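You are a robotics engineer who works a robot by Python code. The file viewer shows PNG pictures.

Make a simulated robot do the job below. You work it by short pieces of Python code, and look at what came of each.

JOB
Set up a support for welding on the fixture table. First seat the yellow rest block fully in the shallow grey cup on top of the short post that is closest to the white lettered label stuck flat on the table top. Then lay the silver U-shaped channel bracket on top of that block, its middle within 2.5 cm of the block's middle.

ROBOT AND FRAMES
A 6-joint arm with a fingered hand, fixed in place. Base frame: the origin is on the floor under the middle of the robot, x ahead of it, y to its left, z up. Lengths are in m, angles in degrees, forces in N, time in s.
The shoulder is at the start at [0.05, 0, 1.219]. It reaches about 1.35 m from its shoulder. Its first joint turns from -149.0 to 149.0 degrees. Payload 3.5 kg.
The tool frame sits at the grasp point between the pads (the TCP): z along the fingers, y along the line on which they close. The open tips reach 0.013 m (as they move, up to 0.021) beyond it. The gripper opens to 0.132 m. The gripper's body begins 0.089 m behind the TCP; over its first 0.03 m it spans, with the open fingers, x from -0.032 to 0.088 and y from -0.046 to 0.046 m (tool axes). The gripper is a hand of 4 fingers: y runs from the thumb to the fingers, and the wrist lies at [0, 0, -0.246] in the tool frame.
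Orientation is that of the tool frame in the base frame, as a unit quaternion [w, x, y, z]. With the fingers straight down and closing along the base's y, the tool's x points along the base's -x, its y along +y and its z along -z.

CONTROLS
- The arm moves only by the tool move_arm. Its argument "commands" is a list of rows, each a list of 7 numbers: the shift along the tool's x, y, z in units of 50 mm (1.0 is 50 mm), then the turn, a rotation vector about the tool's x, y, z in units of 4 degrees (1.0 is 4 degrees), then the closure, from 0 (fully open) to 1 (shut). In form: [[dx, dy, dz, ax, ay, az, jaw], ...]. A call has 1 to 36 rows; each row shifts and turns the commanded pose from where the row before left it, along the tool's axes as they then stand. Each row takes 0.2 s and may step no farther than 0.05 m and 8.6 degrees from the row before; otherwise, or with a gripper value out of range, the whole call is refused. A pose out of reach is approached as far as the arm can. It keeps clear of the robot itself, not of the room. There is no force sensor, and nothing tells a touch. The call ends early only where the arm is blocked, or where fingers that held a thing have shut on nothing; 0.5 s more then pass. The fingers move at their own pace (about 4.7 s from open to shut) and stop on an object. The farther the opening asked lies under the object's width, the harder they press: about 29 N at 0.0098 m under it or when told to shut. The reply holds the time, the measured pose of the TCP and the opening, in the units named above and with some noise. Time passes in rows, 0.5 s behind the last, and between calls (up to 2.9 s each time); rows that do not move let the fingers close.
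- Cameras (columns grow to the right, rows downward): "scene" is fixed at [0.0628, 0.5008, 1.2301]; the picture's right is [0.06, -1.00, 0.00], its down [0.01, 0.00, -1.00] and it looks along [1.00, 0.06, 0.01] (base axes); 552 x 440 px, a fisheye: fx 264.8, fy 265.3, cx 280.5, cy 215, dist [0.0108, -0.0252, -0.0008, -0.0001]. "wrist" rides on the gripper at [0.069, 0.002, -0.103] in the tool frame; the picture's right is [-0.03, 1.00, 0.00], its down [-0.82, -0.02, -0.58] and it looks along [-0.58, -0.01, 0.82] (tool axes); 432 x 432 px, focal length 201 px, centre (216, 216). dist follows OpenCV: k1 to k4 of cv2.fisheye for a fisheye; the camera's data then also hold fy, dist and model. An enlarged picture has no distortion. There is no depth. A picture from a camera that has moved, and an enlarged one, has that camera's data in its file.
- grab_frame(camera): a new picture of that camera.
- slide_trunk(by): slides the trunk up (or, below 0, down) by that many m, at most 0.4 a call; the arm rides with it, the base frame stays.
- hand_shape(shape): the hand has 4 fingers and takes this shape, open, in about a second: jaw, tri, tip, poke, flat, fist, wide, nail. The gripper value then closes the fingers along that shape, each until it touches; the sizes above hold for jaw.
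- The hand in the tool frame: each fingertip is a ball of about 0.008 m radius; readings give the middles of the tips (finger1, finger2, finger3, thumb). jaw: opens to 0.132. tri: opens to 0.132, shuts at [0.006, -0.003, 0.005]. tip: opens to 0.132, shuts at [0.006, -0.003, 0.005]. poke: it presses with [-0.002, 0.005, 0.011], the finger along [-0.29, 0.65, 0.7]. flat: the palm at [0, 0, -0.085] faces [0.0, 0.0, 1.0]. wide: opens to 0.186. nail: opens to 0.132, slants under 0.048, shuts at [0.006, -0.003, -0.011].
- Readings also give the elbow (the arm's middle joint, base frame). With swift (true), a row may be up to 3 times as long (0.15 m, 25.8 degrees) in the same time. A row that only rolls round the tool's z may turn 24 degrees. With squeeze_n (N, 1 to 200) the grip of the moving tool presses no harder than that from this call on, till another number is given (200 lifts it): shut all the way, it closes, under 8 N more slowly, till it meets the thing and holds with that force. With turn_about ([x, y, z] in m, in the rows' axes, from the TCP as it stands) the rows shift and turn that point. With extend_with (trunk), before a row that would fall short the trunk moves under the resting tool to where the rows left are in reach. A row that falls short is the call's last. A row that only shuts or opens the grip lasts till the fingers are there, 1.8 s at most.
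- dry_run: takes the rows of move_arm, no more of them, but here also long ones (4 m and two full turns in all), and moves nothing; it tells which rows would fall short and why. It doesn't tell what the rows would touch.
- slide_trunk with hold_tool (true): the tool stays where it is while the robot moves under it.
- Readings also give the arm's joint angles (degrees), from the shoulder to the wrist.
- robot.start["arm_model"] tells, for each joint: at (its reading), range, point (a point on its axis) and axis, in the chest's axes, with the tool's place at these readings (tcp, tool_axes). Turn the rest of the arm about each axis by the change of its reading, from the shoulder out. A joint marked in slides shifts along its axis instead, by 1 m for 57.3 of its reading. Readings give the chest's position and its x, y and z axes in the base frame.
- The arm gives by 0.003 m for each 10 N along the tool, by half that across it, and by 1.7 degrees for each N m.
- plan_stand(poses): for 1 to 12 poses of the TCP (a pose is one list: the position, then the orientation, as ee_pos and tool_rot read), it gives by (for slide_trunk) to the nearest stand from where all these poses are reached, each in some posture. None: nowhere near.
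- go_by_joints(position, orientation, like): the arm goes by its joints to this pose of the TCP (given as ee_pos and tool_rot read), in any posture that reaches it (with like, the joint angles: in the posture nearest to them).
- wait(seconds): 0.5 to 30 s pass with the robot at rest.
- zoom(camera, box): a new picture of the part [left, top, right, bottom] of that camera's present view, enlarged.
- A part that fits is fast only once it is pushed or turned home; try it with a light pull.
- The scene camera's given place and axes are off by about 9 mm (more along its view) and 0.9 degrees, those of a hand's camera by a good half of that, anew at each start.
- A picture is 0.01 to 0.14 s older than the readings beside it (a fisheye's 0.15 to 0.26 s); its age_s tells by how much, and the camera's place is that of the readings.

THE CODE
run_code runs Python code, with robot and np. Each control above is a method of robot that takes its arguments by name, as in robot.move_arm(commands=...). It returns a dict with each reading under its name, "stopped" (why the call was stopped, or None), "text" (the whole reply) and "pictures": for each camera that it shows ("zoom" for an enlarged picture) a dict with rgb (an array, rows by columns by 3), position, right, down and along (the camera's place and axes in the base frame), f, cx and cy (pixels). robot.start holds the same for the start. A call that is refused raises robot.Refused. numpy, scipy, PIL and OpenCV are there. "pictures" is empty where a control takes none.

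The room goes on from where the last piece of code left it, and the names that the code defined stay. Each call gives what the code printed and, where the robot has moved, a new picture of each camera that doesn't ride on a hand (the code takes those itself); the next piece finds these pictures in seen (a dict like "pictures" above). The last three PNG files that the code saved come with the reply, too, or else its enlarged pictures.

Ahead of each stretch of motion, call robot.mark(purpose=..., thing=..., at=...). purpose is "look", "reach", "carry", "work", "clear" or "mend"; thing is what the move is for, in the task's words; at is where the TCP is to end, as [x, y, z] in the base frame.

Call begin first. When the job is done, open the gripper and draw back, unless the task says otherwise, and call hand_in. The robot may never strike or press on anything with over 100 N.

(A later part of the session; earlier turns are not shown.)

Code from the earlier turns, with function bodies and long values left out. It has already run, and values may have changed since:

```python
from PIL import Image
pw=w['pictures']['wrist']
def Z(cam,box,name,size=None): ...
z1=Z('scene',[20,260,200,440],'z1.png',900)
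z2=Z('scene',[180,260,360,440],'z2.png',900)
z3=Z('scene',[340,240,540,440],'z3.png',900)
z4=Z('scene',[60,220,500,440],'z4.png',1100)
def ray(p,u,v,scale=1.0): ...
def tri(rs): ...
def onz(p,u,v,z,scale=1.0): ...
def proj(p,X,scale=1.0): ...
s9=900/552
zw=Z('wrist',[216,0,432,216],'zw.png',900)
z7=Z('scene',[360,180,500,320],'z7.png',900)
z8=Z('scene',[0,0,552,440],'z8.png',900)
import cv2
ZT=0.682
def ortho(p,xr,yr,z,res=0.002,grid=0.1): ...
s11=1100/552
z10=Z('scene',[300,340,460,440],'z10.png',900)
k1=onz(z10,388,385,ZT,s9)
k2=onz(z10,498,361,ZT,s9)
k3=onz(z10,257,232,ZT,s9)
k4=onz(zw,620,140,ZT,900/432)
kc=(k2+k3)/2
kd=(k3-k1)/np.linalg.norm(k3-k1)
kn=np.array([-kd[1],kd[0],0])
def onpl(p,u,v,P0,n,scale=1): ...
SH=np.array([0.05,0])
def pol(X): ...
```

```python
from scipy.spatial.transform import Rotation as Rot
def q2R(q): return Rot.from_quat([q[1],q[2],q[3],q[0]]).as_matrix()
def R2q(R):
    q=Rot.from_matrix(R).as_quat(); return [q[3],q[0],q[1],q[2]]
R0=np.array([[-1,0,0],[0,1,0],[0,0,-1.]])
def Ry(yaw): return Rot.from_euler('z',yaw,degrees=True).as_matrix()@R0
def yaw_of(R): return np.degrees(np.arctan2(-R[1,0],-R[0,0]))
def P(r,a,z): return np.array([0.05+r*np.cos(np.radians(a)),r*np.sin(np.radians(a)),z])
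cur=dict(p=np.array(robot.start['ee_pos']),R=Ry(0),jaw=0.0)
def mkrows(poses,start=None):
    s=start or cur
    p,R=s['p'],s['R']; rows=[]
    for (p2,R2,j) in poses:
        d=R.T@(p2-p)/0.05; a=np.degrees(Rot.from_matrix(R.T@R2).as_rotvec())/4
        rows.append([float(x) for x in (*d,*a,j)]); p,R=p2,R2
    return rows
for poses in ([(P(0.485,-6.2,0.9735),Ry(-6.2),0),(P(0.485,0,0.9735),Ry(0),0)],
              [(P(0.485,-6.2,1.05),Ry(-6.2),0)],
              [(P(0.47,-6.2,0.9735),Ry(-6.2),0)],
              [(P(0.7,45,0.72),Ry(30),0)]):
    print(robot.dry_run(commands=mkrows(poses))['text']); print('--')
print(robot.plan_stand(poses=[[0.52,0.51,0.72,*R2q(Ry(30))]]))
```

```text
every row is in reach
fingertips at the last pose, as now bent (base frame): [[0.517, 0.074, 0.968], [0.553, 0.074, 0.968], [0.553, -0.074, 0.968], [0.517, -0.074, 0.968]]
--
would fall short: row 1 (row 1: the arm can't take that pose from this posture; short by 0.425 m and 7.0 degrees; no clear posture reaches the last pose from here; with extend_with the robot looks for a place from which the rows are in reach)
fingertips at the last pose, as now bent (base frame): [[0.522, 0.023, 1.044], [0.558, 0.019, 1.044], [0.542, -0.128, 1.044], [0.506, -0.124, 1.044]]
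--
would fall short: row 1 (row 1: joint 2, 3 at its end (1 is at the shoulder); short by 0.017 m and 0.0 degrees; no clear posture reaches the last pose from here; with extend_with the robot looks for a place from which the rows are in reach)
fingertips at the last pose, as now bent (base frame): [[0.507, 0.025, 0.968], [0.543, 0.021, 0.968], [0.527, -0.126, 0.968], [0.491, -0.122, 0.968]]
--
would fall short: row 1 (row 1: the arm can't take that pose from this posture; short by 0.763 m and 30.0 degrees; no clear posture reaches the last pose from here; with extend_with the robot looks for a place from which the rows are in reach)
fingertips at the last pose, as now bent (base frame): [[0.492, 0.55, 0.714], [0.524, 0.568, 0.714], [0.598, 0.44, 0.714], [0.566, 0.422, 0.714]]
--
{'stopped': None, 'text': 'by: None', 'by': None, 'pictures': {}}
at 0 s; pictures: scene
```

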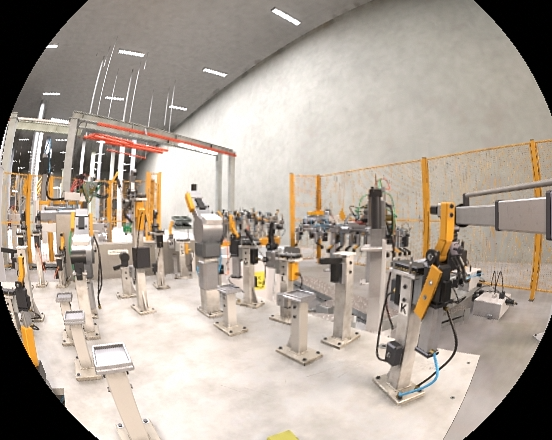

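```python
p0=cur['p']
for dz in (0.01,0.02,0.03,0.04,0.05,0.06,0.08,-0.01,-0.02,-0.03,-0.04,-0.05,-0.06,-0.08,-0.12,-0.25):
    print(dz,robot.dry_run(commands=mkrows([(p0+[0,0,dz],Ry(0),0)]))['text'].split('\n')[0])
for z in (0.70,0.71,0.72,0.7235,0.73,0.75,0.7735,0.8,0.85,0.9,0.95,0.9735,1.0,1.03):
    print(z,robot.plan_stand(poses=[[0.52,0.51,z,*R2q(Ry(30))]])['text'])
```

```text
0.01 would fall short: row 1 (row 1: the arm can't take that pose from this posture; short by 0.01 m and 0.0 degrees; no clear posture reaches the last pose from here; with extend_with the robot looks for a place from which the rows are in reach)
0.02 would fall short: row 1 (row 1: the arm can't take that pose from this posture; short by 0.02 m and 0.0 degrees; no clear posture reaches the last pose from here; with extend_with the robot looks for a place from which the rows are in reach)
0.03 would fall short: row 1 (row 1: the arm can't take that pose from this posture; short by 0.03 m and 0.0 degrees; no clear posture reaches the last pose from here; with extend_with the robot looks for a place from which the rows are in reach)
0.04 would fall short: row 1 (row 1: the arm can't take that pose from this posture; short by 0.04 m and 0.0 degrees; no clear posture reaches the last pose from here; with extend_with the robot looks for a place from which the rows are in reach)
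0.05 would fall short: row 1 (row 1: the arm can't take that pose from this posture; short by 0.05 m and 0.0 degrees; the last pose is in reach with the trunk moved by 0.05 m; with extend_with the robot looks for a place from which the rows are in reach)
0.06 would fall short: row 1 (row 1: the arm can't take that pose from this posture; short by 0.06 m and 0.0 degrees; no clear posture reaches the last pose from here; with extend_with the robot looks for a place from which the rows are in reach)
0.08 would fall short: row 1 (row 1: the arm can't take that pose from this posture; short by 0.08 m and 0.0 degrees; no clear posture reaches the last pose from here; with extend_with the robot looks for a place from which the rows are in reach)
-0.01 would fall short: row 1 (row 1: the arm can't take that pose from this posture; short by 0.01 m and 0.0 degrees; no clear posture reaches the last pose from here; with extend_with the robot looks for a place from which the rows are in reach)
-0.02 would fall short: row 1 (row 1: the arm can't take that pose from this posture; short by 0.02 m and 0.0 degrees; no clear posture reaches the last pose from here; with extend_with the robot looks for a place from which the rows are in reach)
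-0.03 would fall short: row 1 (row 1: the arm can't take that pose from this posture; short by 0.03 m and 0.0 degrees; no clear posture reaches the last pose from here; with extend_with the robot looks for a place from which the rows are in reach)
-0.04 would fall short: row 1 (row 1: the arm can't take that pose from this posture; short by 0.04 m and 0.0 degrees; no clear posture reaches the last pose from here; with extend_with the robot looks for a place from which the rows are in reach)
-0.05 would fall short: row 1 (row 1: the arm can't take that pose from this posture; short by 0.05 m and 0.0 degrees; the last pose is in reach with the trunk moved by -0.05 m; with extend_with the robot looks for a place from which the rows are in reach)
-0.06 would fall short: row 1 (row 1: the arm can't take that pose from this posture; short by 0.06 m and 0.0 degrees; no clear posture reaches the last pose from here; with extend_with the robot looks for a place from which the rows are in reach)
-0.08 would fall short: row 1 (row 1: the arm can't take that pose from this posture; short by 0.08 m and 0.0 degrees; no clear posture reaches the last pose from here; with extend_with the robot looks for a place from which the rows are in reach)
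-0.12 would fall short: row 1 (row 1: the arm can't take that pose from this posture; short by 0.12 m and 0.0 degrees; no clear posture reaches the last pose from here; with extend_with the robot looks for a place from which the rows are in reach)
-0.25 would fall short: row 1 (row 1: the arm can't take that pose from this posture; short by 0.25 m and 0.0 degrees; the last pose is in reach with the trunk moved by -0.25 m; with extend_with the robot looks for a place from which the rows are in reach)
0.7 by: None
0.71 by: None
0.72 by: None
0.7235 by: None
0.73 by: None
0.75 by: None
0.7735 by: -0.2
0.8 by: None
0.85 by: None
0.9 by: None
0.95 by: None
0.9735 by: 0.0
1.0 by: None
1.03 by: None
at 0 s; pictures: scene
```

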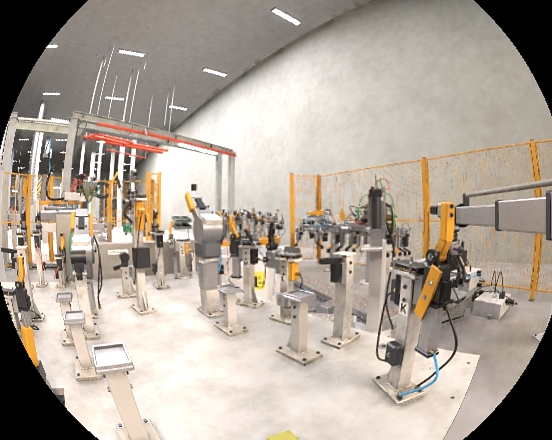

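```python
from scipy.interpolate import PchipInterpolator
LW=0.2464
cur['p']=np.array([0.9599,-0.0986,0.9731])
def poseW(r,a,yaw,tilt,zw):
    R=Rot.from_euler('z',yaw,degrees=True).as_matrix()@Rot.from_euler('y',tilt,degrees=True).as_matrix()@R0
    return P(r,a,zw)+R@[0,0,LW],R
def timed(fn,vmax=0.045,wmax=7.0,ramp=2.0):
    # fn(s) -> (p,R,jaw), s in 0..1 ; eased, near-constant speed
    ss=np.linspace(0,1,400); Q=[fn(s) for s in ss]
    c=[0]
    for a,b in zip(Q[:-1],Q[1:]):
        c.append(c[-1]+max(np.linalg.norm(b[0]-a[0])/vmax,np.degrees(Rot.from_matrix(a[1].T@b[1]).magnitude())/wmax,1e-9))
    c=np.array(c)
    n=1
    while True:
        k=np.arange(n)+0.5; w=np.minimum(1,np.minimum(k+0.25,n-k+0.25)/ramp)
        if w.sum()>=c[-1]: break
        n+=1
    t=np.cumsum(w)/w.sum()*c[-1]
    return [fn(s) for s in np.interp(t,c,ss)]
def show(r):
    R=q2R(r['tool_rot'])
    print('t',r['t'],'stopped',r['stopped'],'pos',np.array(r['ee_pos']),'yaw %.2f'%yaw_of(R),'toolz',R[:,2],'grip',r['grip_width'],'J',r['joint angles'],'trunk',r['trunk travel left (down, up)'])
def go(poses,**kw):
    r=robot.move_arm(commands=mkrows(poses),**kw)
    cur.update(p=poses[-1][0].copy(),R=poses[-1][1].copy(),jaw=poses[-1][2]); show(r); print(' cmd',cur['p'])
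    return r
zw_=cur['p'][2]+LW
K=np.array([[0.9152,-6.185,0,0],[0.72,-6.0,0,6],[0.55,-4.5,1,12],[0.486,3,4,12],[0.486,13,13,12],[0.486,24,24,12],[0.505,36,36,7],[0.55,47,47,0]])
sk=np.r_[0,np.cumsum([np.linalg.norm(P(*K[i+1,:2],0)-P(*K[i,:2],0)) for i in range(len(K)-1)])]; sk/=sk[-1]
f=PchipInterpolator(sk,K)
poses=timed(lambda s:(*poseW(*f(s),zw_),0.0))
print(len(poses),min(np.linalg.norm((p-R@[0,0,LW])[:2]-[0.613,0.126]) for p,R,j in poses))
d=robot.dry_run(commands=mkrows(poses)); print(d['text'])
if d['text'].startswith('every row'):
    robot.mark(purpose='reach',thing='yellow rest block',at=[float(x) for x in poses[-1][0]])
    r=go(poses)
    w1=robot.grab_frame(camera='wrist')['pictures']['wrist']; r1=r
    Image.fromarray(w1['rgb']).resize((1080,1080),Image.LANCZOS).save('w1.png')
```

```text
22 0.09107399119249042
every row is in reach
fingertips at the last pose, as now bent (base frame): [[0.359, 0.44, 0.968], [0.383, 0.466, 0.968], [0.492, 0.365, 0.968], [0.467, 0.339, 0.968]]
t 4.9 stopped None pos [0.4252 0.403  0.9719] yaw 47.28 toolz [-0.0029 -0.0034 -1.    ] grip 0.1321 J [-47.0, 0.0, 1.9, 2.1, 0.1, -90.2, -90.2] trunk [-0.884, 0.086]
 cmd [0.4251 0.4022 0.9731]
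at 5 s; pictures: scene, w1.png
```

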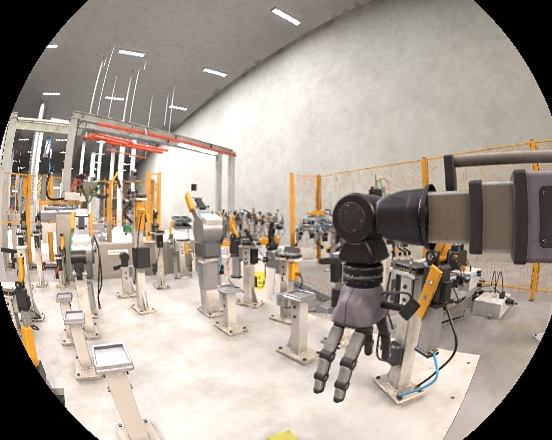

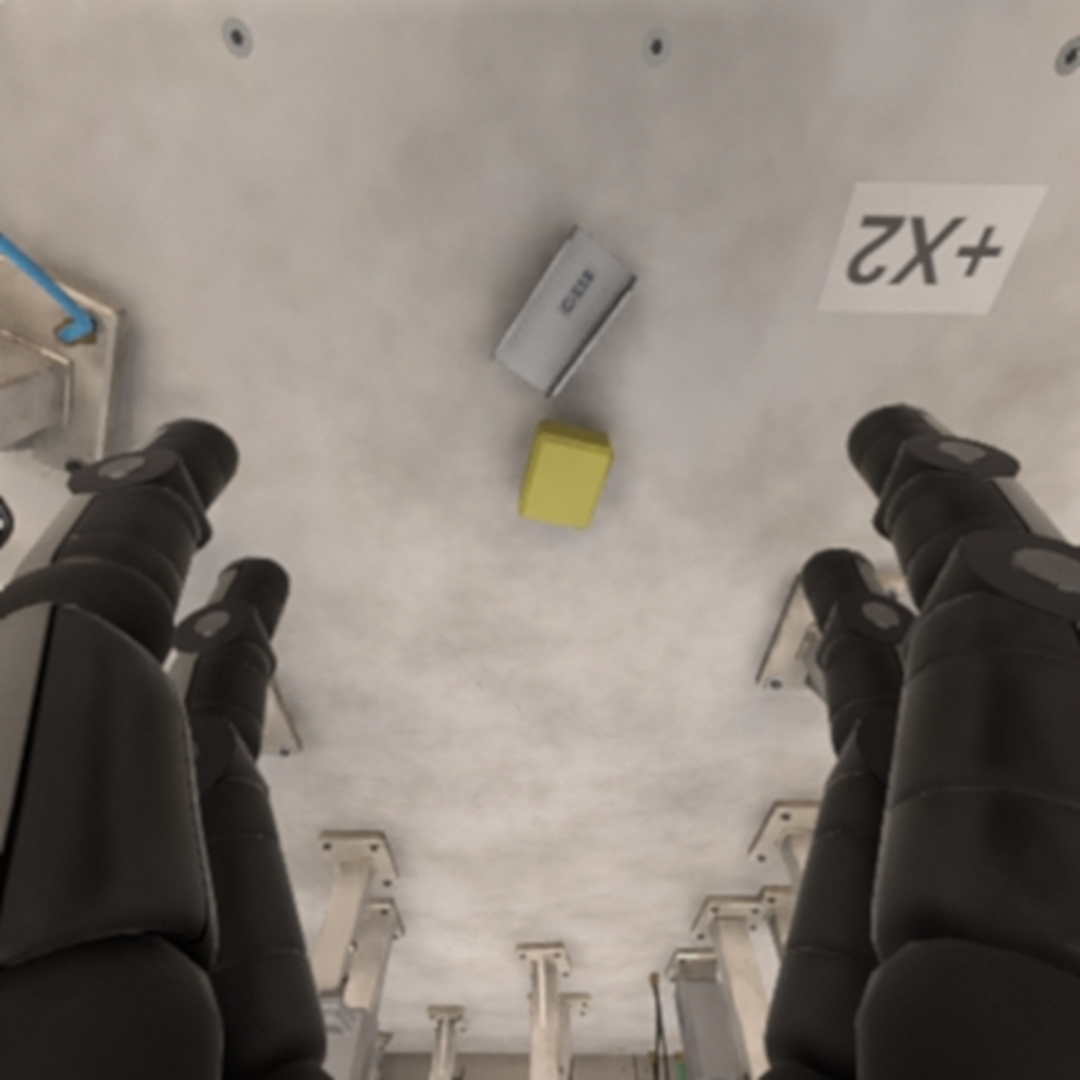

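```python
lab=np.mean([onz(w1,u,v,ZT,2.5) for u,v in [(856,183),(1048,186),(988,314),(818,310)]],0); print('label',lab)
o1=ortho(w1,(-0.3,1.2),(-0.1,1.5),ZT,res=0.0016)
A0=np.array([0.45,0.87]); dA=np.linalg.norm(A0-lab[:2]); print(dA)
cv2.circle(o1,(int((1.5-lab[1])/0.0016),int((1.2-lab[0])/0.0016)),int(dA/0.0016),(0,255,0),1)
Image.fromarray(o1).save('o1.png')
wb1=Z('wrist',[190,155,262,227],'wb1.png',864)
wc1=Z('wrist',[185,85,265,165],'wc1.png',864)
```

```text
label [0.2133 0.5654 0.682 ]
0.38577022428528834
wb1.png (432, 432, 3) {'position': array([0.3769, 0.3549, 1.0763]), 'right': array([-0.7169,  0.6972,  0.0014]), 'down': array([0.5704, 0.5854, 0.5761]), 'along': array([ 0.4009,  0.4137, -0.8174]), 'f': np.float64(1206.3), 'cx': np.float64(156.0), 'cy': np.float64(366.0), 'age_s': np.float64(0.037)}
wc1.png (432, 432, 3) {'position': array([0.3769, 0.3549, 1.0763]), 'right': array([-0.7169,  0.6972,  0.0014]), 'down': array([0.5704, 0.5854, 0.5761]), 'along': array([ 0.4009,  0.4137, -0.8174]), 'f': np.float64(1085.7), 'cx': np.float64(167.4), 'cy': np.float64(707.4), 'age_s': np.float64(0.037)}
at 5 s; pictures: o1.png, wb1.png, wc1.png
```

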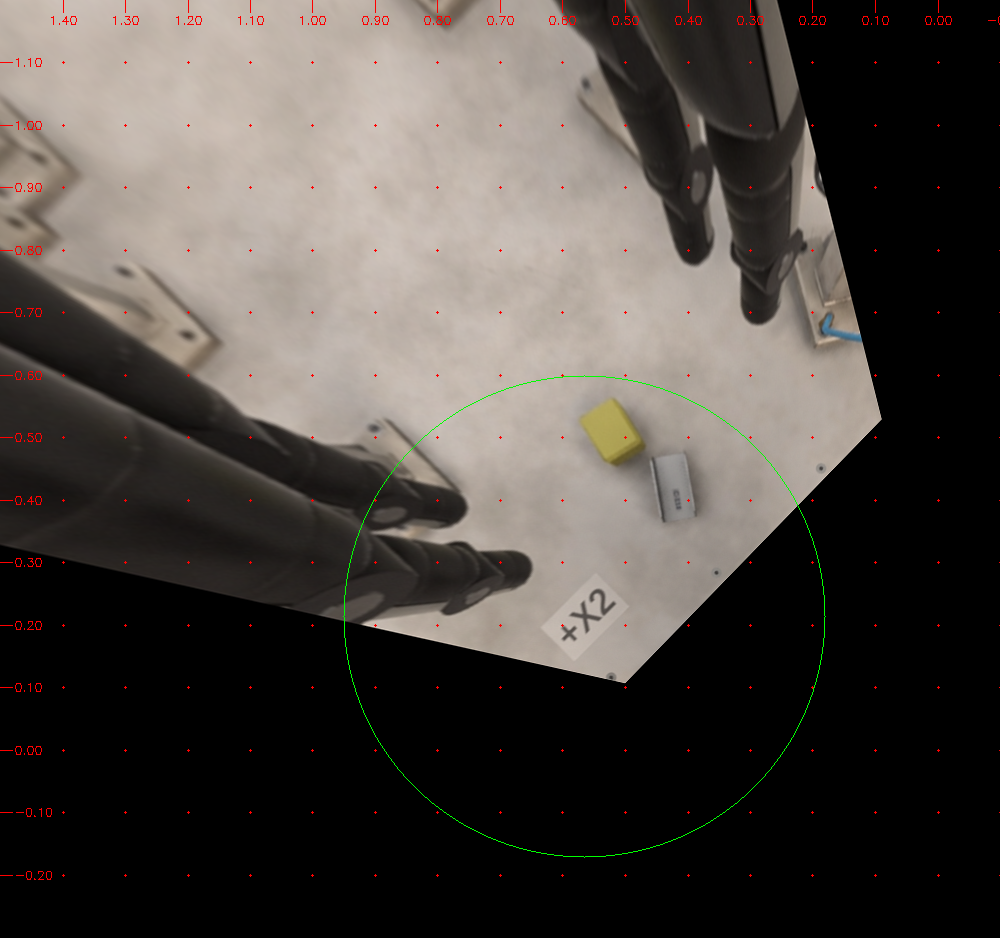

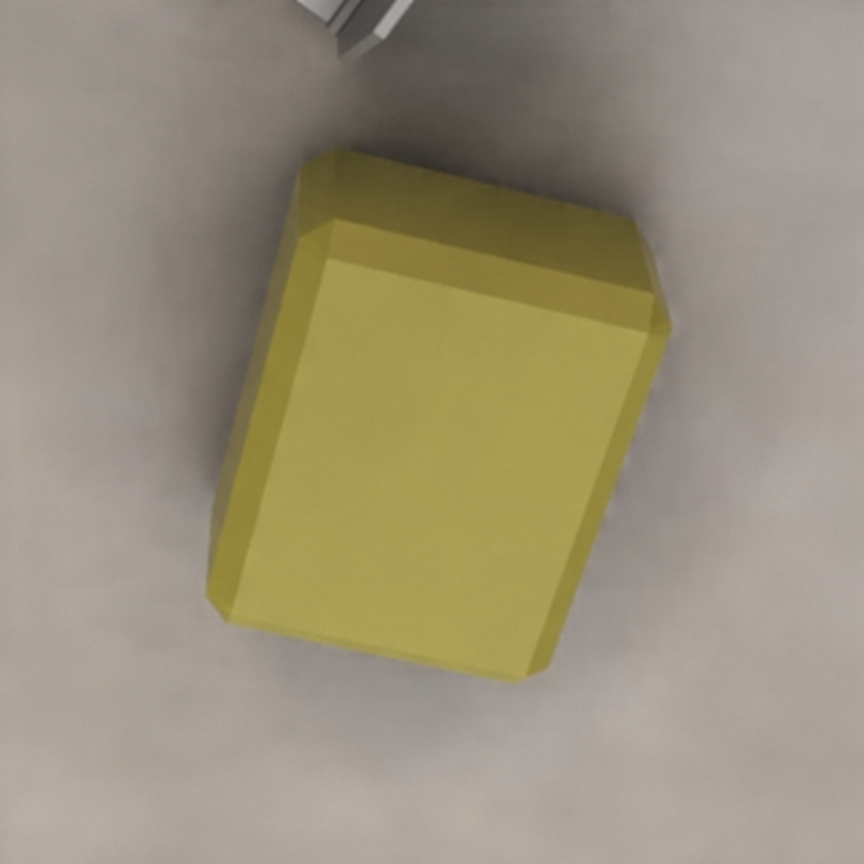

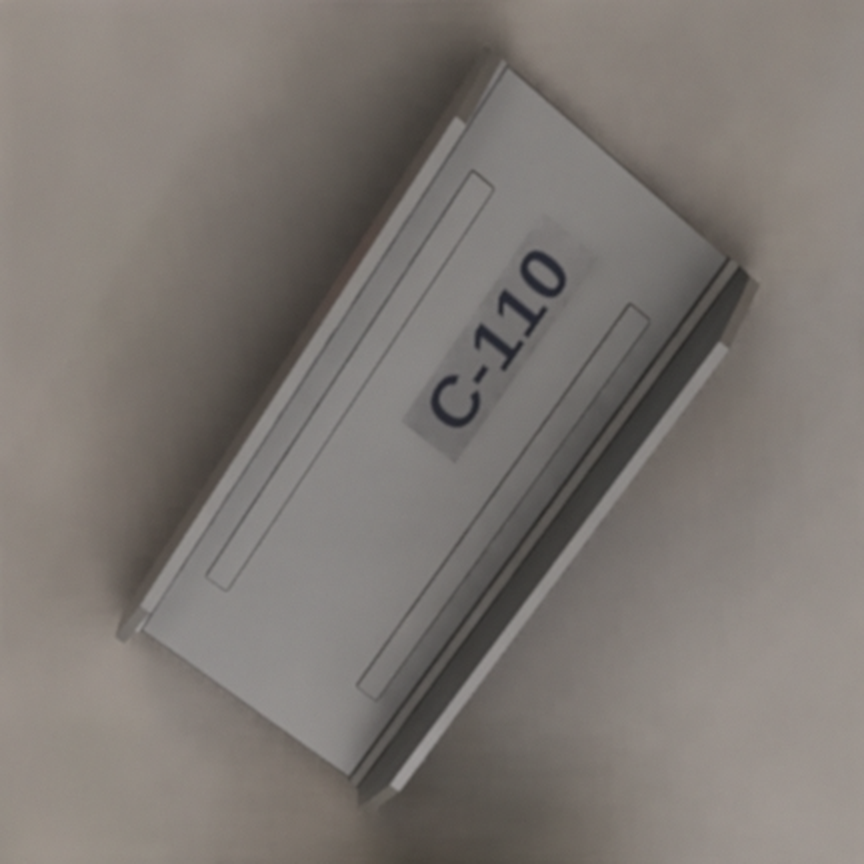

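```python
Rs=Ry(0); ps=np.array([0.9599,-0.0986,0.9731])
camT=dict(position=np.array([0.069,0.002,-0.103]),right=Rs.T@pw['right'],down=Rs.T@pw['down'],along=Rs.T@pw['along'])
def camat(p,R,rgb=None):
    return dict(position=p+R@camT['position'],right=R@camT['right'],down=R@camT['down'],along=R@camT['along'],f=201.1,cx=216,cy=216,rgb=w1['rgb'] if rgb is None else rgb)
def poseW2(r,a,yaw,roll,zw,tilt=0):
    R=Rot.from_euler('z',yaw,degrees=True).as_matrix()@Rot.from_euler('x',roll,degrees=True).as_matrix()@Rot.from_euler('y',tilt,degrees=True).as_matrix()@R0
    return P(r,a,zw)+R@[0,0,LW],R
mask=np.where((w1['rgb'].mean(-1)<85)[...,None],np.uint8(60),np.uint8(220))*np.ones(3,np.uint8)
ims=[]
for a in [(0.6,47,45,12),(0.6,47,45,18),(0.58,47,47,16),(0.6,46,47,22)]:
    o=ortho(camat(*poseW2(*a,zw_),mask),(-0.3,0.7),(0.2,1.2),ZT,res=0.002)
    c=lambda x,y:(int((1.2-y)/0.002),int((0.7-x)/0.002))
    cv2.circle(o,c(*lab[:2]),int(dA/0.002),(0,255,0),1); cv2.line(o,c(0.35,0.24),c(-0.3,0.89),(0,0,255),1)
    ims.append(o)
Image.fromarray(np.vstack([np.hstack(ims[:2]),np.hstack(ims[2:])])).save('cov.png')
sA=Z('scene',[88,335,140,380],'sA.png',1104)
sB=Z('scene',[245,432,335,440],'sB.png',1104)
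```

```text
sA.png (552, 552, 3) {'position': array([0.0628, 0.5008, 1.2301]), 'right': array([ 0.0587, -0.9983,  0.    ]), 'down': array([ 0.0143,  0.0008, -0.9999]), 'along': array([0.9982, 0.0587, 0.0143]), 'f': np.float64(1178.3), 'cx': np.float64(1304.0), 'cy': np.float64(-602.7), 'age_s': np.float64(0.219)}
sB.png (552, 552, 3) {'position': array([0.0628, 0.5008, 1.2301]), 'right': array([ 0.0587, -0.9983,  0.    ]), 'down': array([ 0.0143,  0.0008, -0.9999]), 'along': array([0.9982, 0.0587, 0.0143]), 'f': np.float64(1180.8), 'cx': np.float64(215.8), 'cy': np.float64(-1051.8), 'age_s': np.float64(0.219)}
at 5 s; pictures: cov.png, sA.png, sB.png
```

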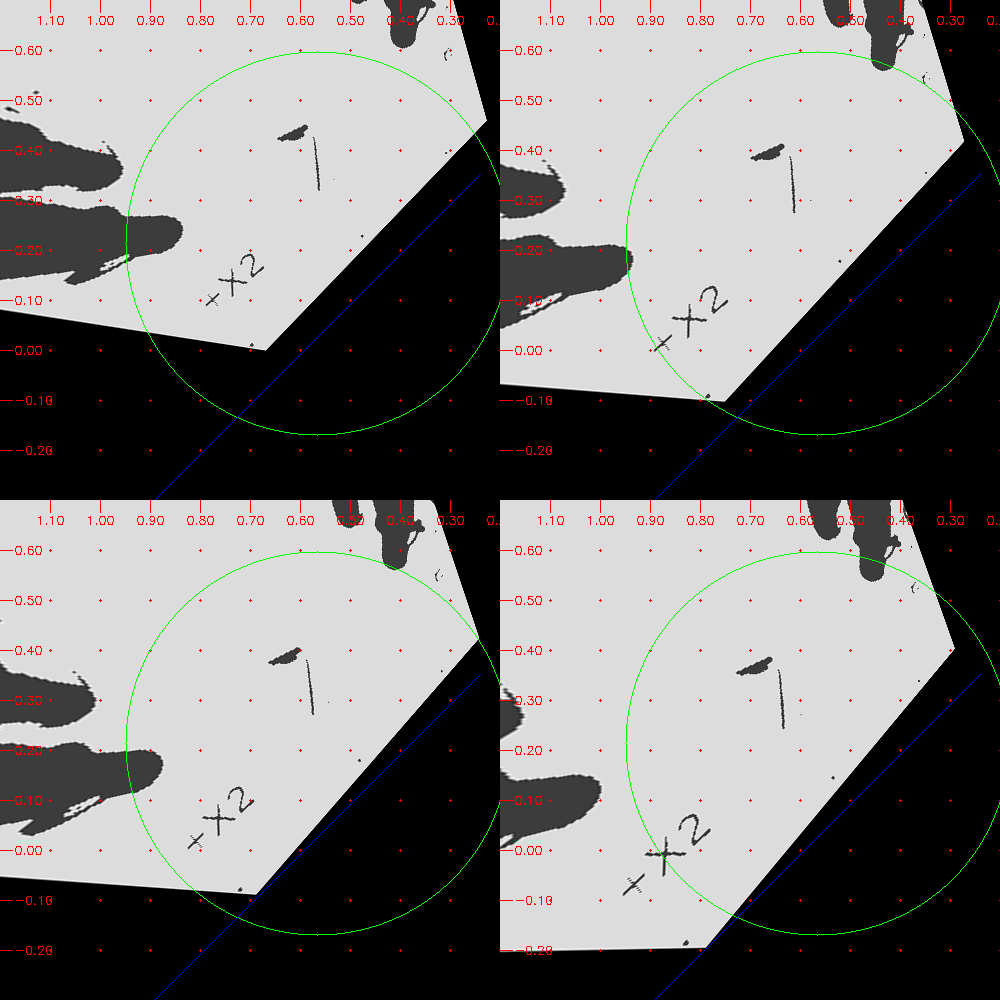

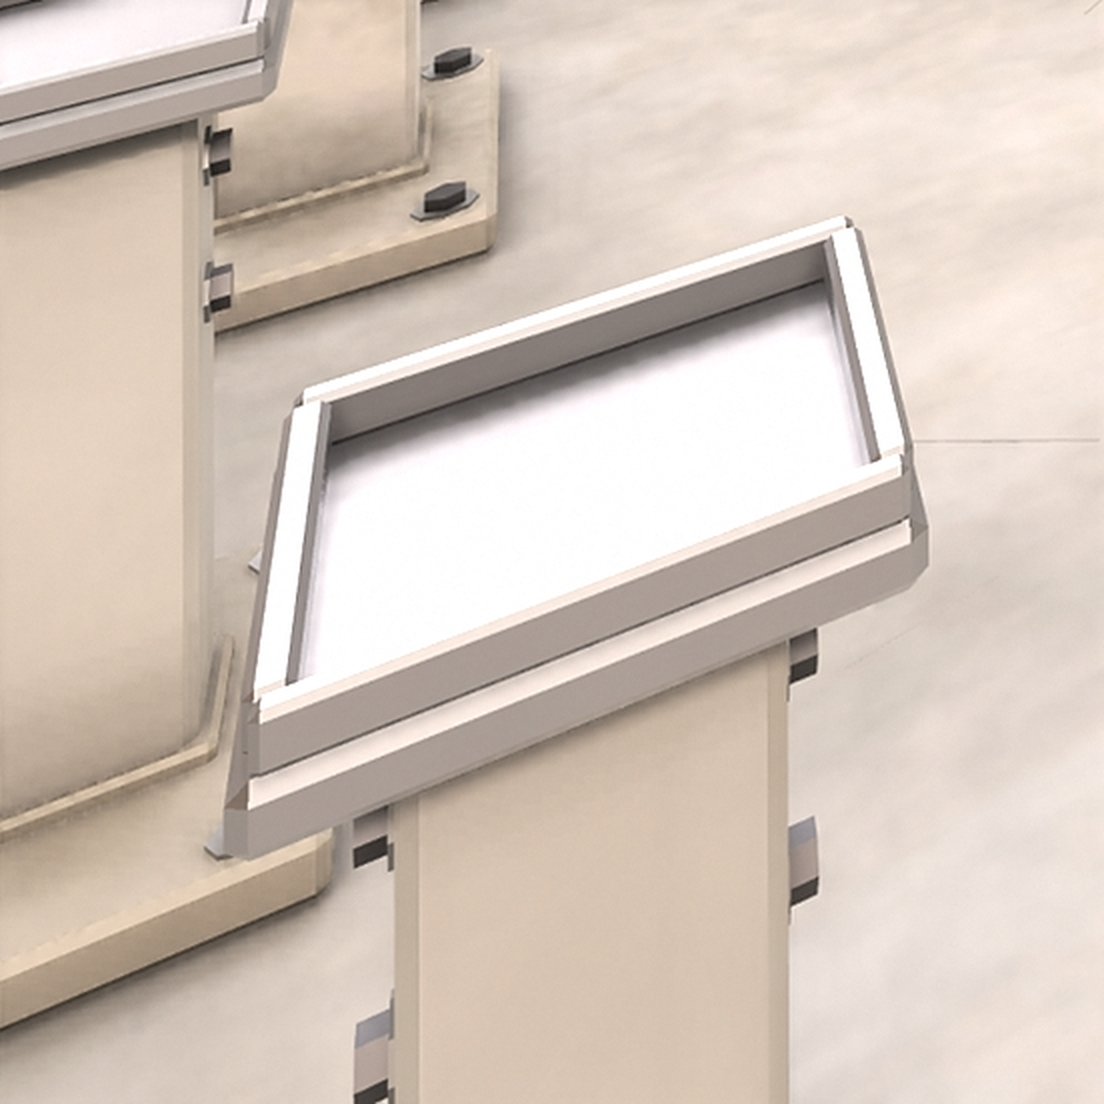

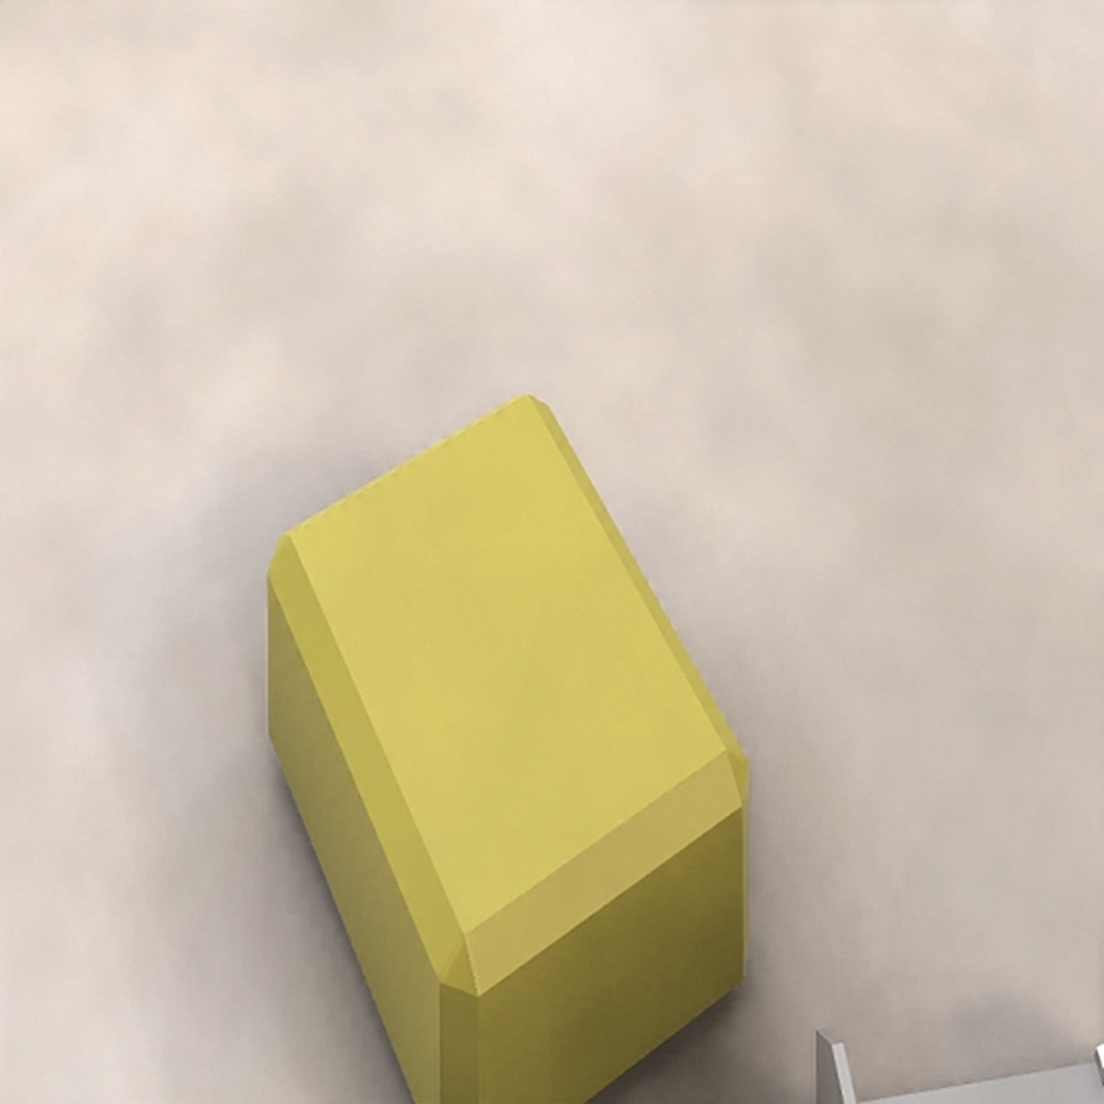

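```python
def Zq(cam,box): return robot.zoom(camera=cam,box=box)['pictures']['zoom']
def tile(ps,name,size=552,cols=2):
    ims=[np.array(Image.fromarray(p['rgb'] if isinstance(p,dict) else p).resize((size,size),Image.LANCZOS)) for p in ps]
    while len(ims)%cols: ims.append(np.zeros_like(ims[0]))
    Image.fromarray(np.vstack([np.hstack(ims[i:i+cols]) for i in range(0,len(ims),cols)])).save(name)
sH1=Zq('scene',[305,315,400,410]); sW1=Zq('scene',[325,185,385,245]); sC=Zq('scene',[208,305,253,345]); sD=Zq('scene',[58,335,108,385])
tile([sH1,sW1,sC,sD],'t1.png')
wC=Zq('wrist',[100,290,172,362]); wD=Zq('wrist',[285,260,365,340]); wK=Zq('wrist',[0,0,150,150]); wL=Zq('wrist',[250,0,432,150])
tile([wC,wD,wK,wL],'t2.png',540)
sBr=Zq('scene',[280,436,440,440])
Image.fromarray(sBr['rgb']).resize((1104,1104),Image.LANCZOS).save('sBr.png')
print(r1['fingertips'])
```

```text
[[0.0177, 0.073, 0.005], [-0.0184, 0.0745, 0.0059], [-0.0177, -0.0742, 0.0054], [0.0179, -0.0744, 0.0045]]
at 5 s; pictures: t1.png, t2.png, sBr.png
```

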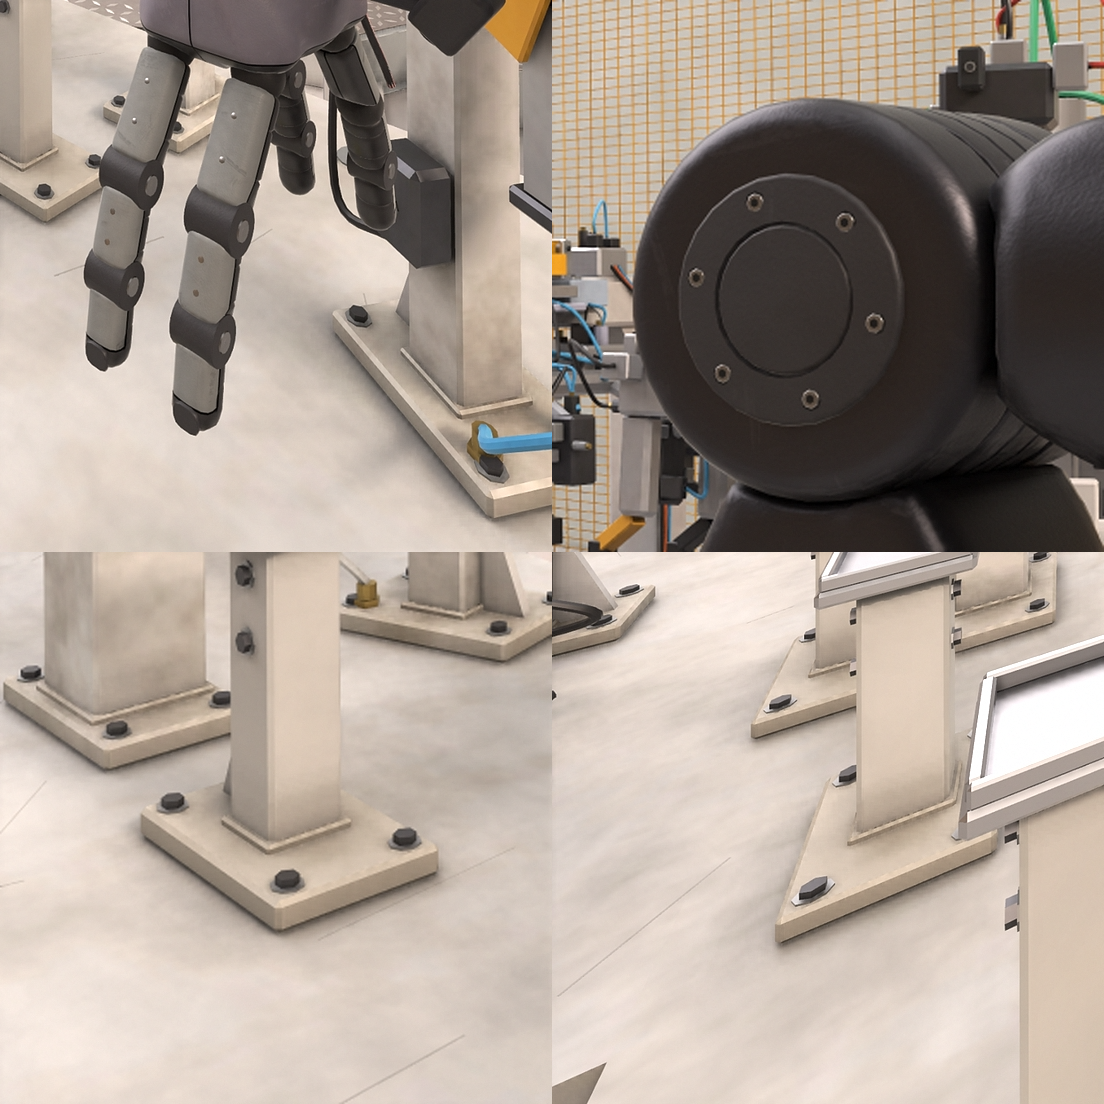

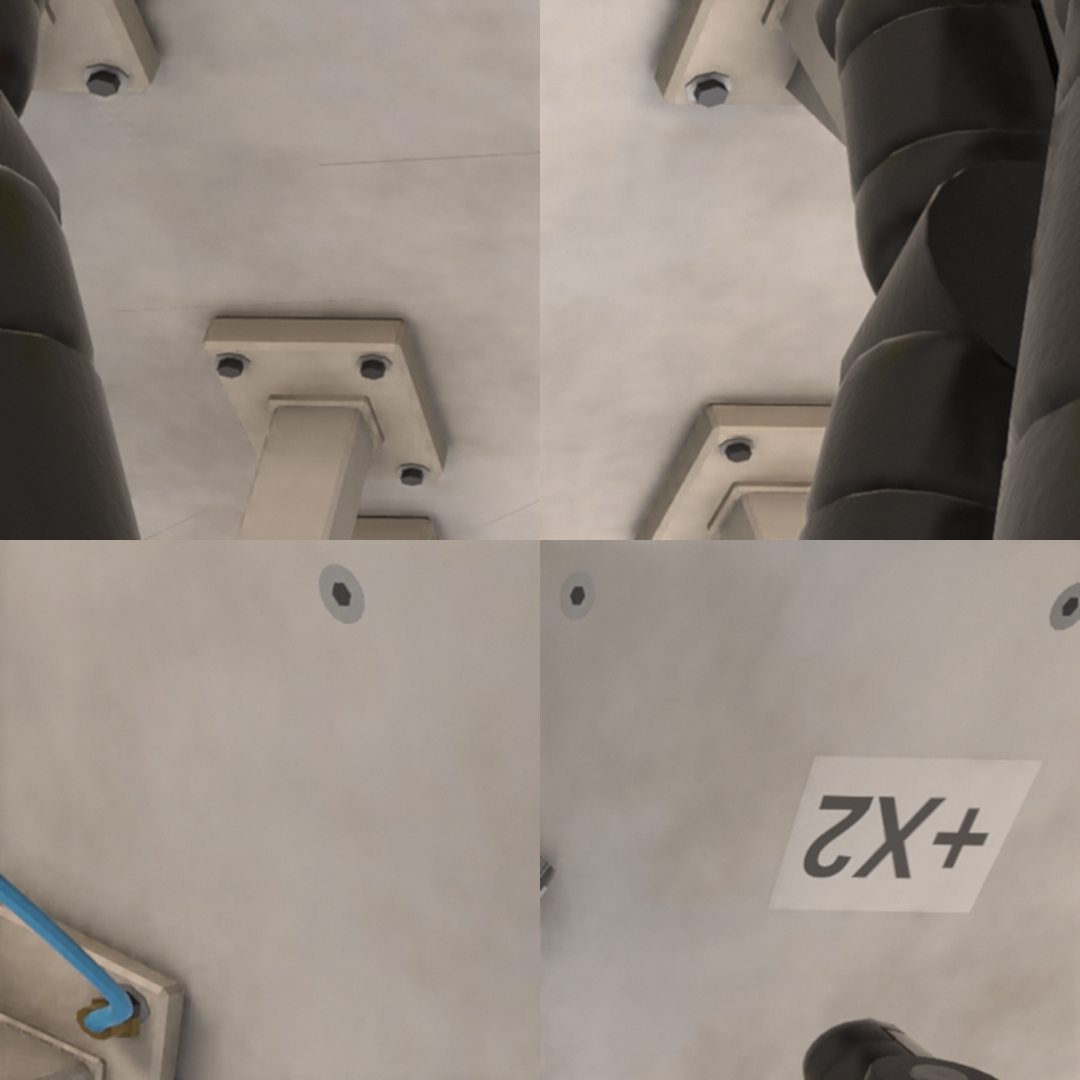

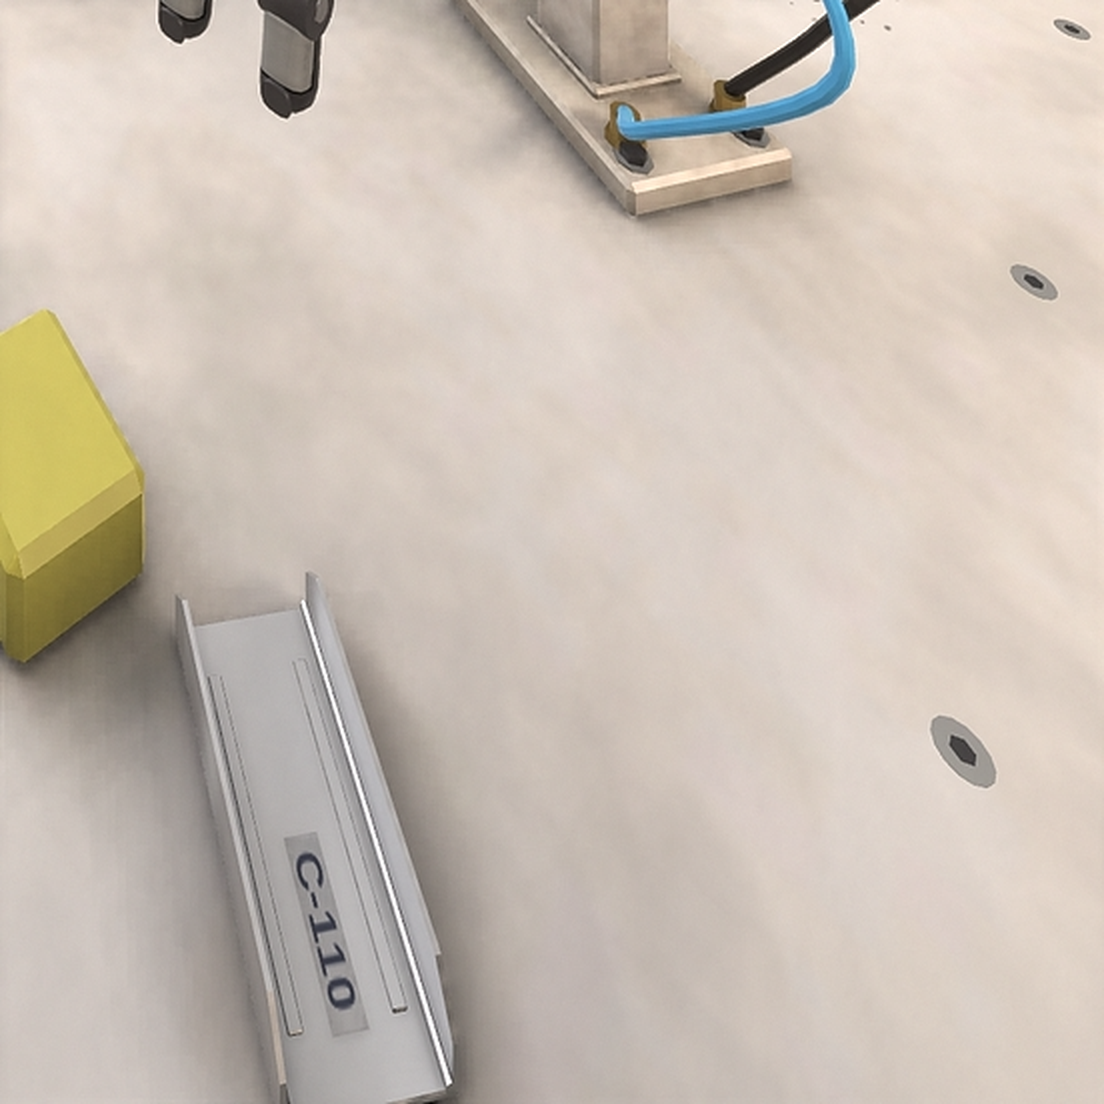

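```python
from scipy.optimize import least_squares
OBS=[] # (point, cam kind, view id, pic, u, v, scale, sigma px in scaled picture)
def ob(n,view,p,u,v,s,sig=1.5): OBS.append((n,'s' if view=='s' else 'w',view,p,u,v,s,sig))
ob('tc','v0',pw,222,70,2);ob('tc','s',z10,763,238,s9)
ob('tb1','v0',pw,323,15,2);ob('tb1','s',sBr,1072,29,2)
ob('tb2','s',sBr,1034,282,2)
ob('tb3','v1',wK,341,54,1.25);ob('tb3','s',sBr,963,751,2)
ob('tb4','v1',wL,37,55,1.25);ob('tb5','v1',wL,530,67,1.25)
ob('disc','v0',zw,412,726,900/432);ob('disc','s',z7,141,825,s9)
ob('C1','v1',wC,230,369,1.25);ob('C1','s',sC,405,282,1)
ob('C2','v1',wC,372,371,1.25);ob('C2','s',sC,287,324,1)
ob('C3','v1',wC,411,478,1.25);ob('C3','s',sC,173,246,1)
ob('B1','v1',wC,103,85,1.25);ob('B1','s',z2,504,312,s9)
ob('A1','v1',wD,171,94,1.25);ob('A1','s',z1,640,438,s9)
for n,a,b in [('bFL',(290,536),(526,676)),('bFR',(531,396),(232,613)),('bNR',(727,749),(329,259)),('bNL',(466,933),(645,333)),('bNL2',(479,995),(654,294)),('bNR2',(742,805),(334,218))]:
    ob(n,'s',sB,*a,2,2);ob(n,'v1',wb1,*b,2,2)
for n,a,b in [('rLN',(296,1031),(640,313)),('rRN',(399,1008),(483,180)),('rLF',(214,677),(367,693)),('rRF',(299,660),(217,584)),('wRN',(438,953),(459,120)),('wLN',(270,991),(724,346)),('wLF',(185,601),(396,789))]:
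    ob(n,'s',sBr,*a,2,2);ob(n,'v1',wc1,*b,2,2)
ft=np.array(r1['fingertips']); 
FIX={}
R1=np.c_[w1['right'],w1['down'],w1['along']]@np.c_[camT['right'],camT['down'],camT['along']].T
p1=(np.array(r1['ee_pos'])+cur['p'])/2
print('yaw from cam',yaw_of(R1),R1[:,2],'tcp from cam',w1['position']-R1@(Rs.T@(pw['position']-ps)))
for i,(a,b) in enumerate([((197,411),(888,440)),((108,349),(835,578)),((297,177),(257,587)),((378,213),(197,455))]):
    FIX['f%d'%i]=(p1+Ry(47)@ft[i],0.001); ob('f%d'%i,'s',sH1,*a,1,3); ob('f%d'%i,'v1',w1,*b,2.5,5)
TABLE=['tc','tb1','tb2','tb3','tb4','tb5','disc']
SAMEZ=[['C1','C2','C3'],['bFL','bFR','bNR','bNL'],['rLN','rRN','rLF','rRF'],['wRN','wLN','wLF']]
def corr(p,e,e2=None):
    M=np.c_[p['right'],p['down'],p['along']]
    if e2 is not None: e=e+e2
    M2=M@Rot.from_rotvec(e[3:]).as_matrix()
    q=dict(p); q.update(position=p['position']+M@e[:3],right=M2[:,0],down=M2[:,1],along=M2[:,2]); return q
def BA(verbose=True):
    global SOL
    names=sorted({o[0] for o in OBS}); views=sorted({o[2] for o in OBS if o[1]=='w'})
    X0=[]
    for n in names:
        os_=[o for o in OBS if o[0]==n]
        X0.append(tri([ray(*o[3:7]) for o in os_])[0] if len({o[2] for o in os_})>1 else onz(os_[0][3],os_[0][4],os_[0][5],0.69,os_[0][6]))
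    nv=len(views)
    def un(x): return x[:6],x[6:12],x[12],{v:x[13+6*i:19+6*i] for i,v in enumerate(views)},{n:x[13+6*nv+3*i:16+6*nv+3*i] for i,n in enumerate(names)}
    def res(x):
        es,ew,zt,ev,X=un(x); r=[]
        for n,k,v,p,u,vv,s,sig in OBS:
            q=corr(p,es) if k=='s' else corr(p,ew,ev[v])
            r+=list((proj(q,X[n],s)-[u,vv])/sig)
        r+=list(es/np.r_[0.006,0.006,0.012,[np.radians(0.6)]*3])+list(ew/np.r_[0.0035,0.0035,0.007,[np.radians(0.35)]*3])
        for v in views: r+=list(ev[v]/np.r_[[0.0005]*3,[np.radians(0.08)]*3])
        r+=[(X[n][2]-zt)/0.0005 for n in TABLE]
        for g in SAMEZ: r+=[(X[n][2]-X[g[0]][2])/0.0003 for n in g[1:]]
        for n,(Y,s) in FIX.items(): r+=list((X[n]-Y)/s)
        for a,b,c in [('tb1','tb2','tb3'),('tb2','tb3','tb4'),('tb3','tb4','tb5')]: r+=list((X[a]+X[c]-2*X[b])[:2]/0.001)
        return np.array(r)
    x0=np.r_[np.zeros(12),0.69,np.zeros(6*nv),np.ravel(X0)]
    s=least_squares(res,x0,x_scale=0.001,loss='soft_l1',f_scale=2)
    es,ew,zt,ev,X=un(s.x); SOL=dict(es=es,ew=ew,zt=zt,ev=ev,X=X)
    sd=np.sqrt(np.diag(np.linalg.inv(s.jac.T@s.jac))); SOL['sd']=un(sd)
    if verbose:
        print('cost',s.cost,'n',len(s.fun)-len(s.x)); print('scene',es[:3],np.degrees(es[3:])); print('wrist',ew[:3],np.degrees(ew[3:])); print('zt',zt,sd[12])
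        for v in views: print(v,ev[v][:3],np.degrees(ev[v][3:]))
        for i,o in enumerate(OBS):
            if np.abs(s.fun[2*i:2*i+2]).max()>2: print('big',o[0],o[2],s.fun[2*i:2*i+2])
    return X
X=BA()
for n in X: print(n,X[n],SOL['sd'][4][n])
```

```text
yaw from cam 47.21672727371615 [-0.0011 -0.0005 -1.    ] tcp from cam [0.4243 0.4038 0.973 ]
cost 9.580997039627395 n 57
scene [-0.002   0.0053 -0.0132] [-0.6176 -0.0292  0.3531]
wrist [-0.0021 -0.0013  0.0101] [ 0.2882 -0.0631 -0.089 ]
zt 0.6513617093159493 0.0019376021123246364
v0 [ 0.  0. -0.] [ 0.0005 -0.008   0.0117]
v1 [-0.     -0.      0.0001] [ 0.0134  0.0047 -0.0163]
A1 [0.5168 0.8978 0.6756] [0.0028 0.0049 0.0034]
B1 [1.0743 0.5672 0.6697] [0.0125 0.0036 0.007 ]
C1 [1.2663 0.7558 0.6726] [0.0129 0.005  0.0058]
C2 [1.2111 0.8123 0.6726] [0.0123 0.0057 0.0058]
C3 [1.3097 0.9103 0.6726] [0.0141 0.0071 0.0058]
bFL [0.526  0.5623 0.6931] [0.0018 0.0018 0.0022]
bFR [0.5554 0.5143 0.6931] [0.0018 0.0015 0.0022]
bNL [0.4655 0.524  0.693 ] [0.0014 0.0015 0.0022]
bNL2 [0.461  0.5216 0.6882] [0.0015 0.0015 0.0022]
bNR [0.4947 0.4767 0.6932] [0.0015 0.0013 0.0022]
bNR2 [0.4906 0.474  0.6879] [0.0015 0.0013 0.0022]
disc [1.0797 0.1135 0.6514] [0.0026 0.002  0.002 ]
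f0 [0.3591 0.4396 0.9669] [0.0008 0.0008 0.0008]
f1 [0.3836 0.4668 0.9668] [0.0008 0.0008 0.0008]
f2 [0.4919 0.3653 0.9678] [0.0009 0.0008 0.0009]
f3 [0.4672 0.3385 0.968 ] [0.0009 0.0008 0.0009]
rLF [0.4626 0.4486 0.6537] [0.0014 0.0014 0.0023]
rLN [0.3847 0.4345 0.6538] [0.0013 0.0013 0.0023]
rRF [0.4688 0.4152 0.6538] [0.0014 0.0013 0.0023]
rRN [0.3907 0.401  0.6538] [0.0012 0.0012 0.0023]
tb1 [ 0.813  -0.1774  0.6515] [0.0017 0.0016 0.002 ]
tb2 [0.6363 0.0001 0.6514] [0.0014 0.0013 0.002 ]
tb3 [0.4596 0.1775 0.6513] [0.0012 0.0012 0.0019]
tb4 [0.2828 0.3549 0.6514] [0.0013 0.0014 0.002 ]
tb5 [0.1059 0.5325 0.6514] [0.002 0.002 0.002]
tc [ 0.8402 -0.2615  0.6511] [0.0019 0.0019 0.002 ]
wLF [0.4662 0.4595 0.6772] [0.0014 0.0014 0.0022]
wLN [0.3777 0.4435 0.6772] [0.0012 0.0013 0.0022]
wRN [0.3875 0.3899 0.6772] [0.0011 0.0011 0.0022]
at 5 s; pictures: none, as the robot has not moved
```

```python
def line(p2,yaw2,jaw2,vmax=0.045,wmax=7.0):
    p1_,y1,j1=cur['p'].copy(),yaw_of(cur['R']),cur['jaw']
    p2=np.array(p2,float)
    return timed(lambda s:(p1_+(p2-p1_)*s,Ry(y1+(yaw2-y1)*s),j1+(jaw2-j1)*s),vmax,wmax)
bc=np.mean([X[n] for n in ['bFL','bFR','bNL','bNR']],0)
dl=X['bFL']+X['bFR']-X['bNL']-X['bNR']; byaw=np.degrees(np.arctan2(dl[1],dl[0])); print(bc,byaw)
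S=lambda p:corr(p,SOL['es'])
Ab=np.array([onz(S(z1),u,v,0.673,s9) for u,v in [(640,438),(535,503),(523,683),(655,579)]]); print(Ab,Ab.mean(0))
for z in (0.92,0.93,0.94,0.95):
    c=np.array([onz(S(sA),u,v,z,2) for u,v in [(304,389),(845,216),(899,461),(260,711)]]); print(z,c.mean(0),np.linalg.norm(c-np.roll(c,1,0),axis=1))
robot.mark(purpose='reach',thing='yellow rest block',at=[float(bc[0]),float(bc[1]),0.685])
r2=go(line([bc[0],bc[1],cur['p'][2]],byaw,0.25)); print(r2['fingertips']); c2=dict(cur)
w2=robot.grab_frame(camera='wrist')['pictures']['wrist']
Image.fromarray(w2['rgb']).resize((1080,1080),Image.LANCZOS).save('w2.png')
def Zat(w,Xp,half,name=None):
    u,v=proj(corr(w,SOL['ew']),Xp); u=int(np.clip(u,half,432-half)); v=int(np.clip(v,half,432-half))
    p=Zq('wrist',[u-half,v-half,u+half,v+half])
    if name: Image.fromarray(p['rgb']).resize((864,864),Image.LANCZOS).save(name)
    return p
wb2=Zat(w2,bc,40,'wb2.png')
for n in ['bFL','bFR','bNL','bNR']: print(n,proj(corr(wb2,SOL['ew']),X[n],2))
```

```text
[0.5104 0.5193 0.6931] 32.076183985092854
[[0.5185 0.8989 0.673 ]
 [0.4607 0.955  0.673 ]
 [0.3632 0.8572 0.673 ]
 [0.4188 0.8017 0.673 ]] [0.4403 0.8782 0.673 ]
0.92 [0.4732 0.9107 0.92  ] [0.1038 0.0842 0.1016 0.0838]
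0.93 [0.4592 0.8973 0.93  ] [0.1003 0.0814 0.0982 0.081 ]
0.94 [0.4453 0.8839 0.94  ] [0.0969 0.0787 0.0949 0.0783]
0.95 [0.4314 0.8704 0.95  ] [0.0935 0.0759 0.0916 0.0755]
t 6.4 stopped None pos [0.5113 0.5201 0.973 ] yaw 31.94 toolz [-0.0038 -0.0011 -1.    ] grip 0.1021 J [-48.3, 0.0, 6.1, 6.3, 0.1, -90.1, -73.5] trunk [-0.884, 0.086]
 cmd [0.5104 0.5193 0.9731]
[[0.0181, 0.0585, 0.0048], [-0.0185, 0.0584, 0.0042], [-0.0186, -0.0581, 0.0051], [0.0173, -0.0584, 0.0056]]
bFL [612.3409 665.4574]
bFR [276.0026 672.2262]
bNL [619.8135 166.9957]
bNR [246.0676 177.1503]
at 6 s; pictures: scene, w2.png, wb2.png
```

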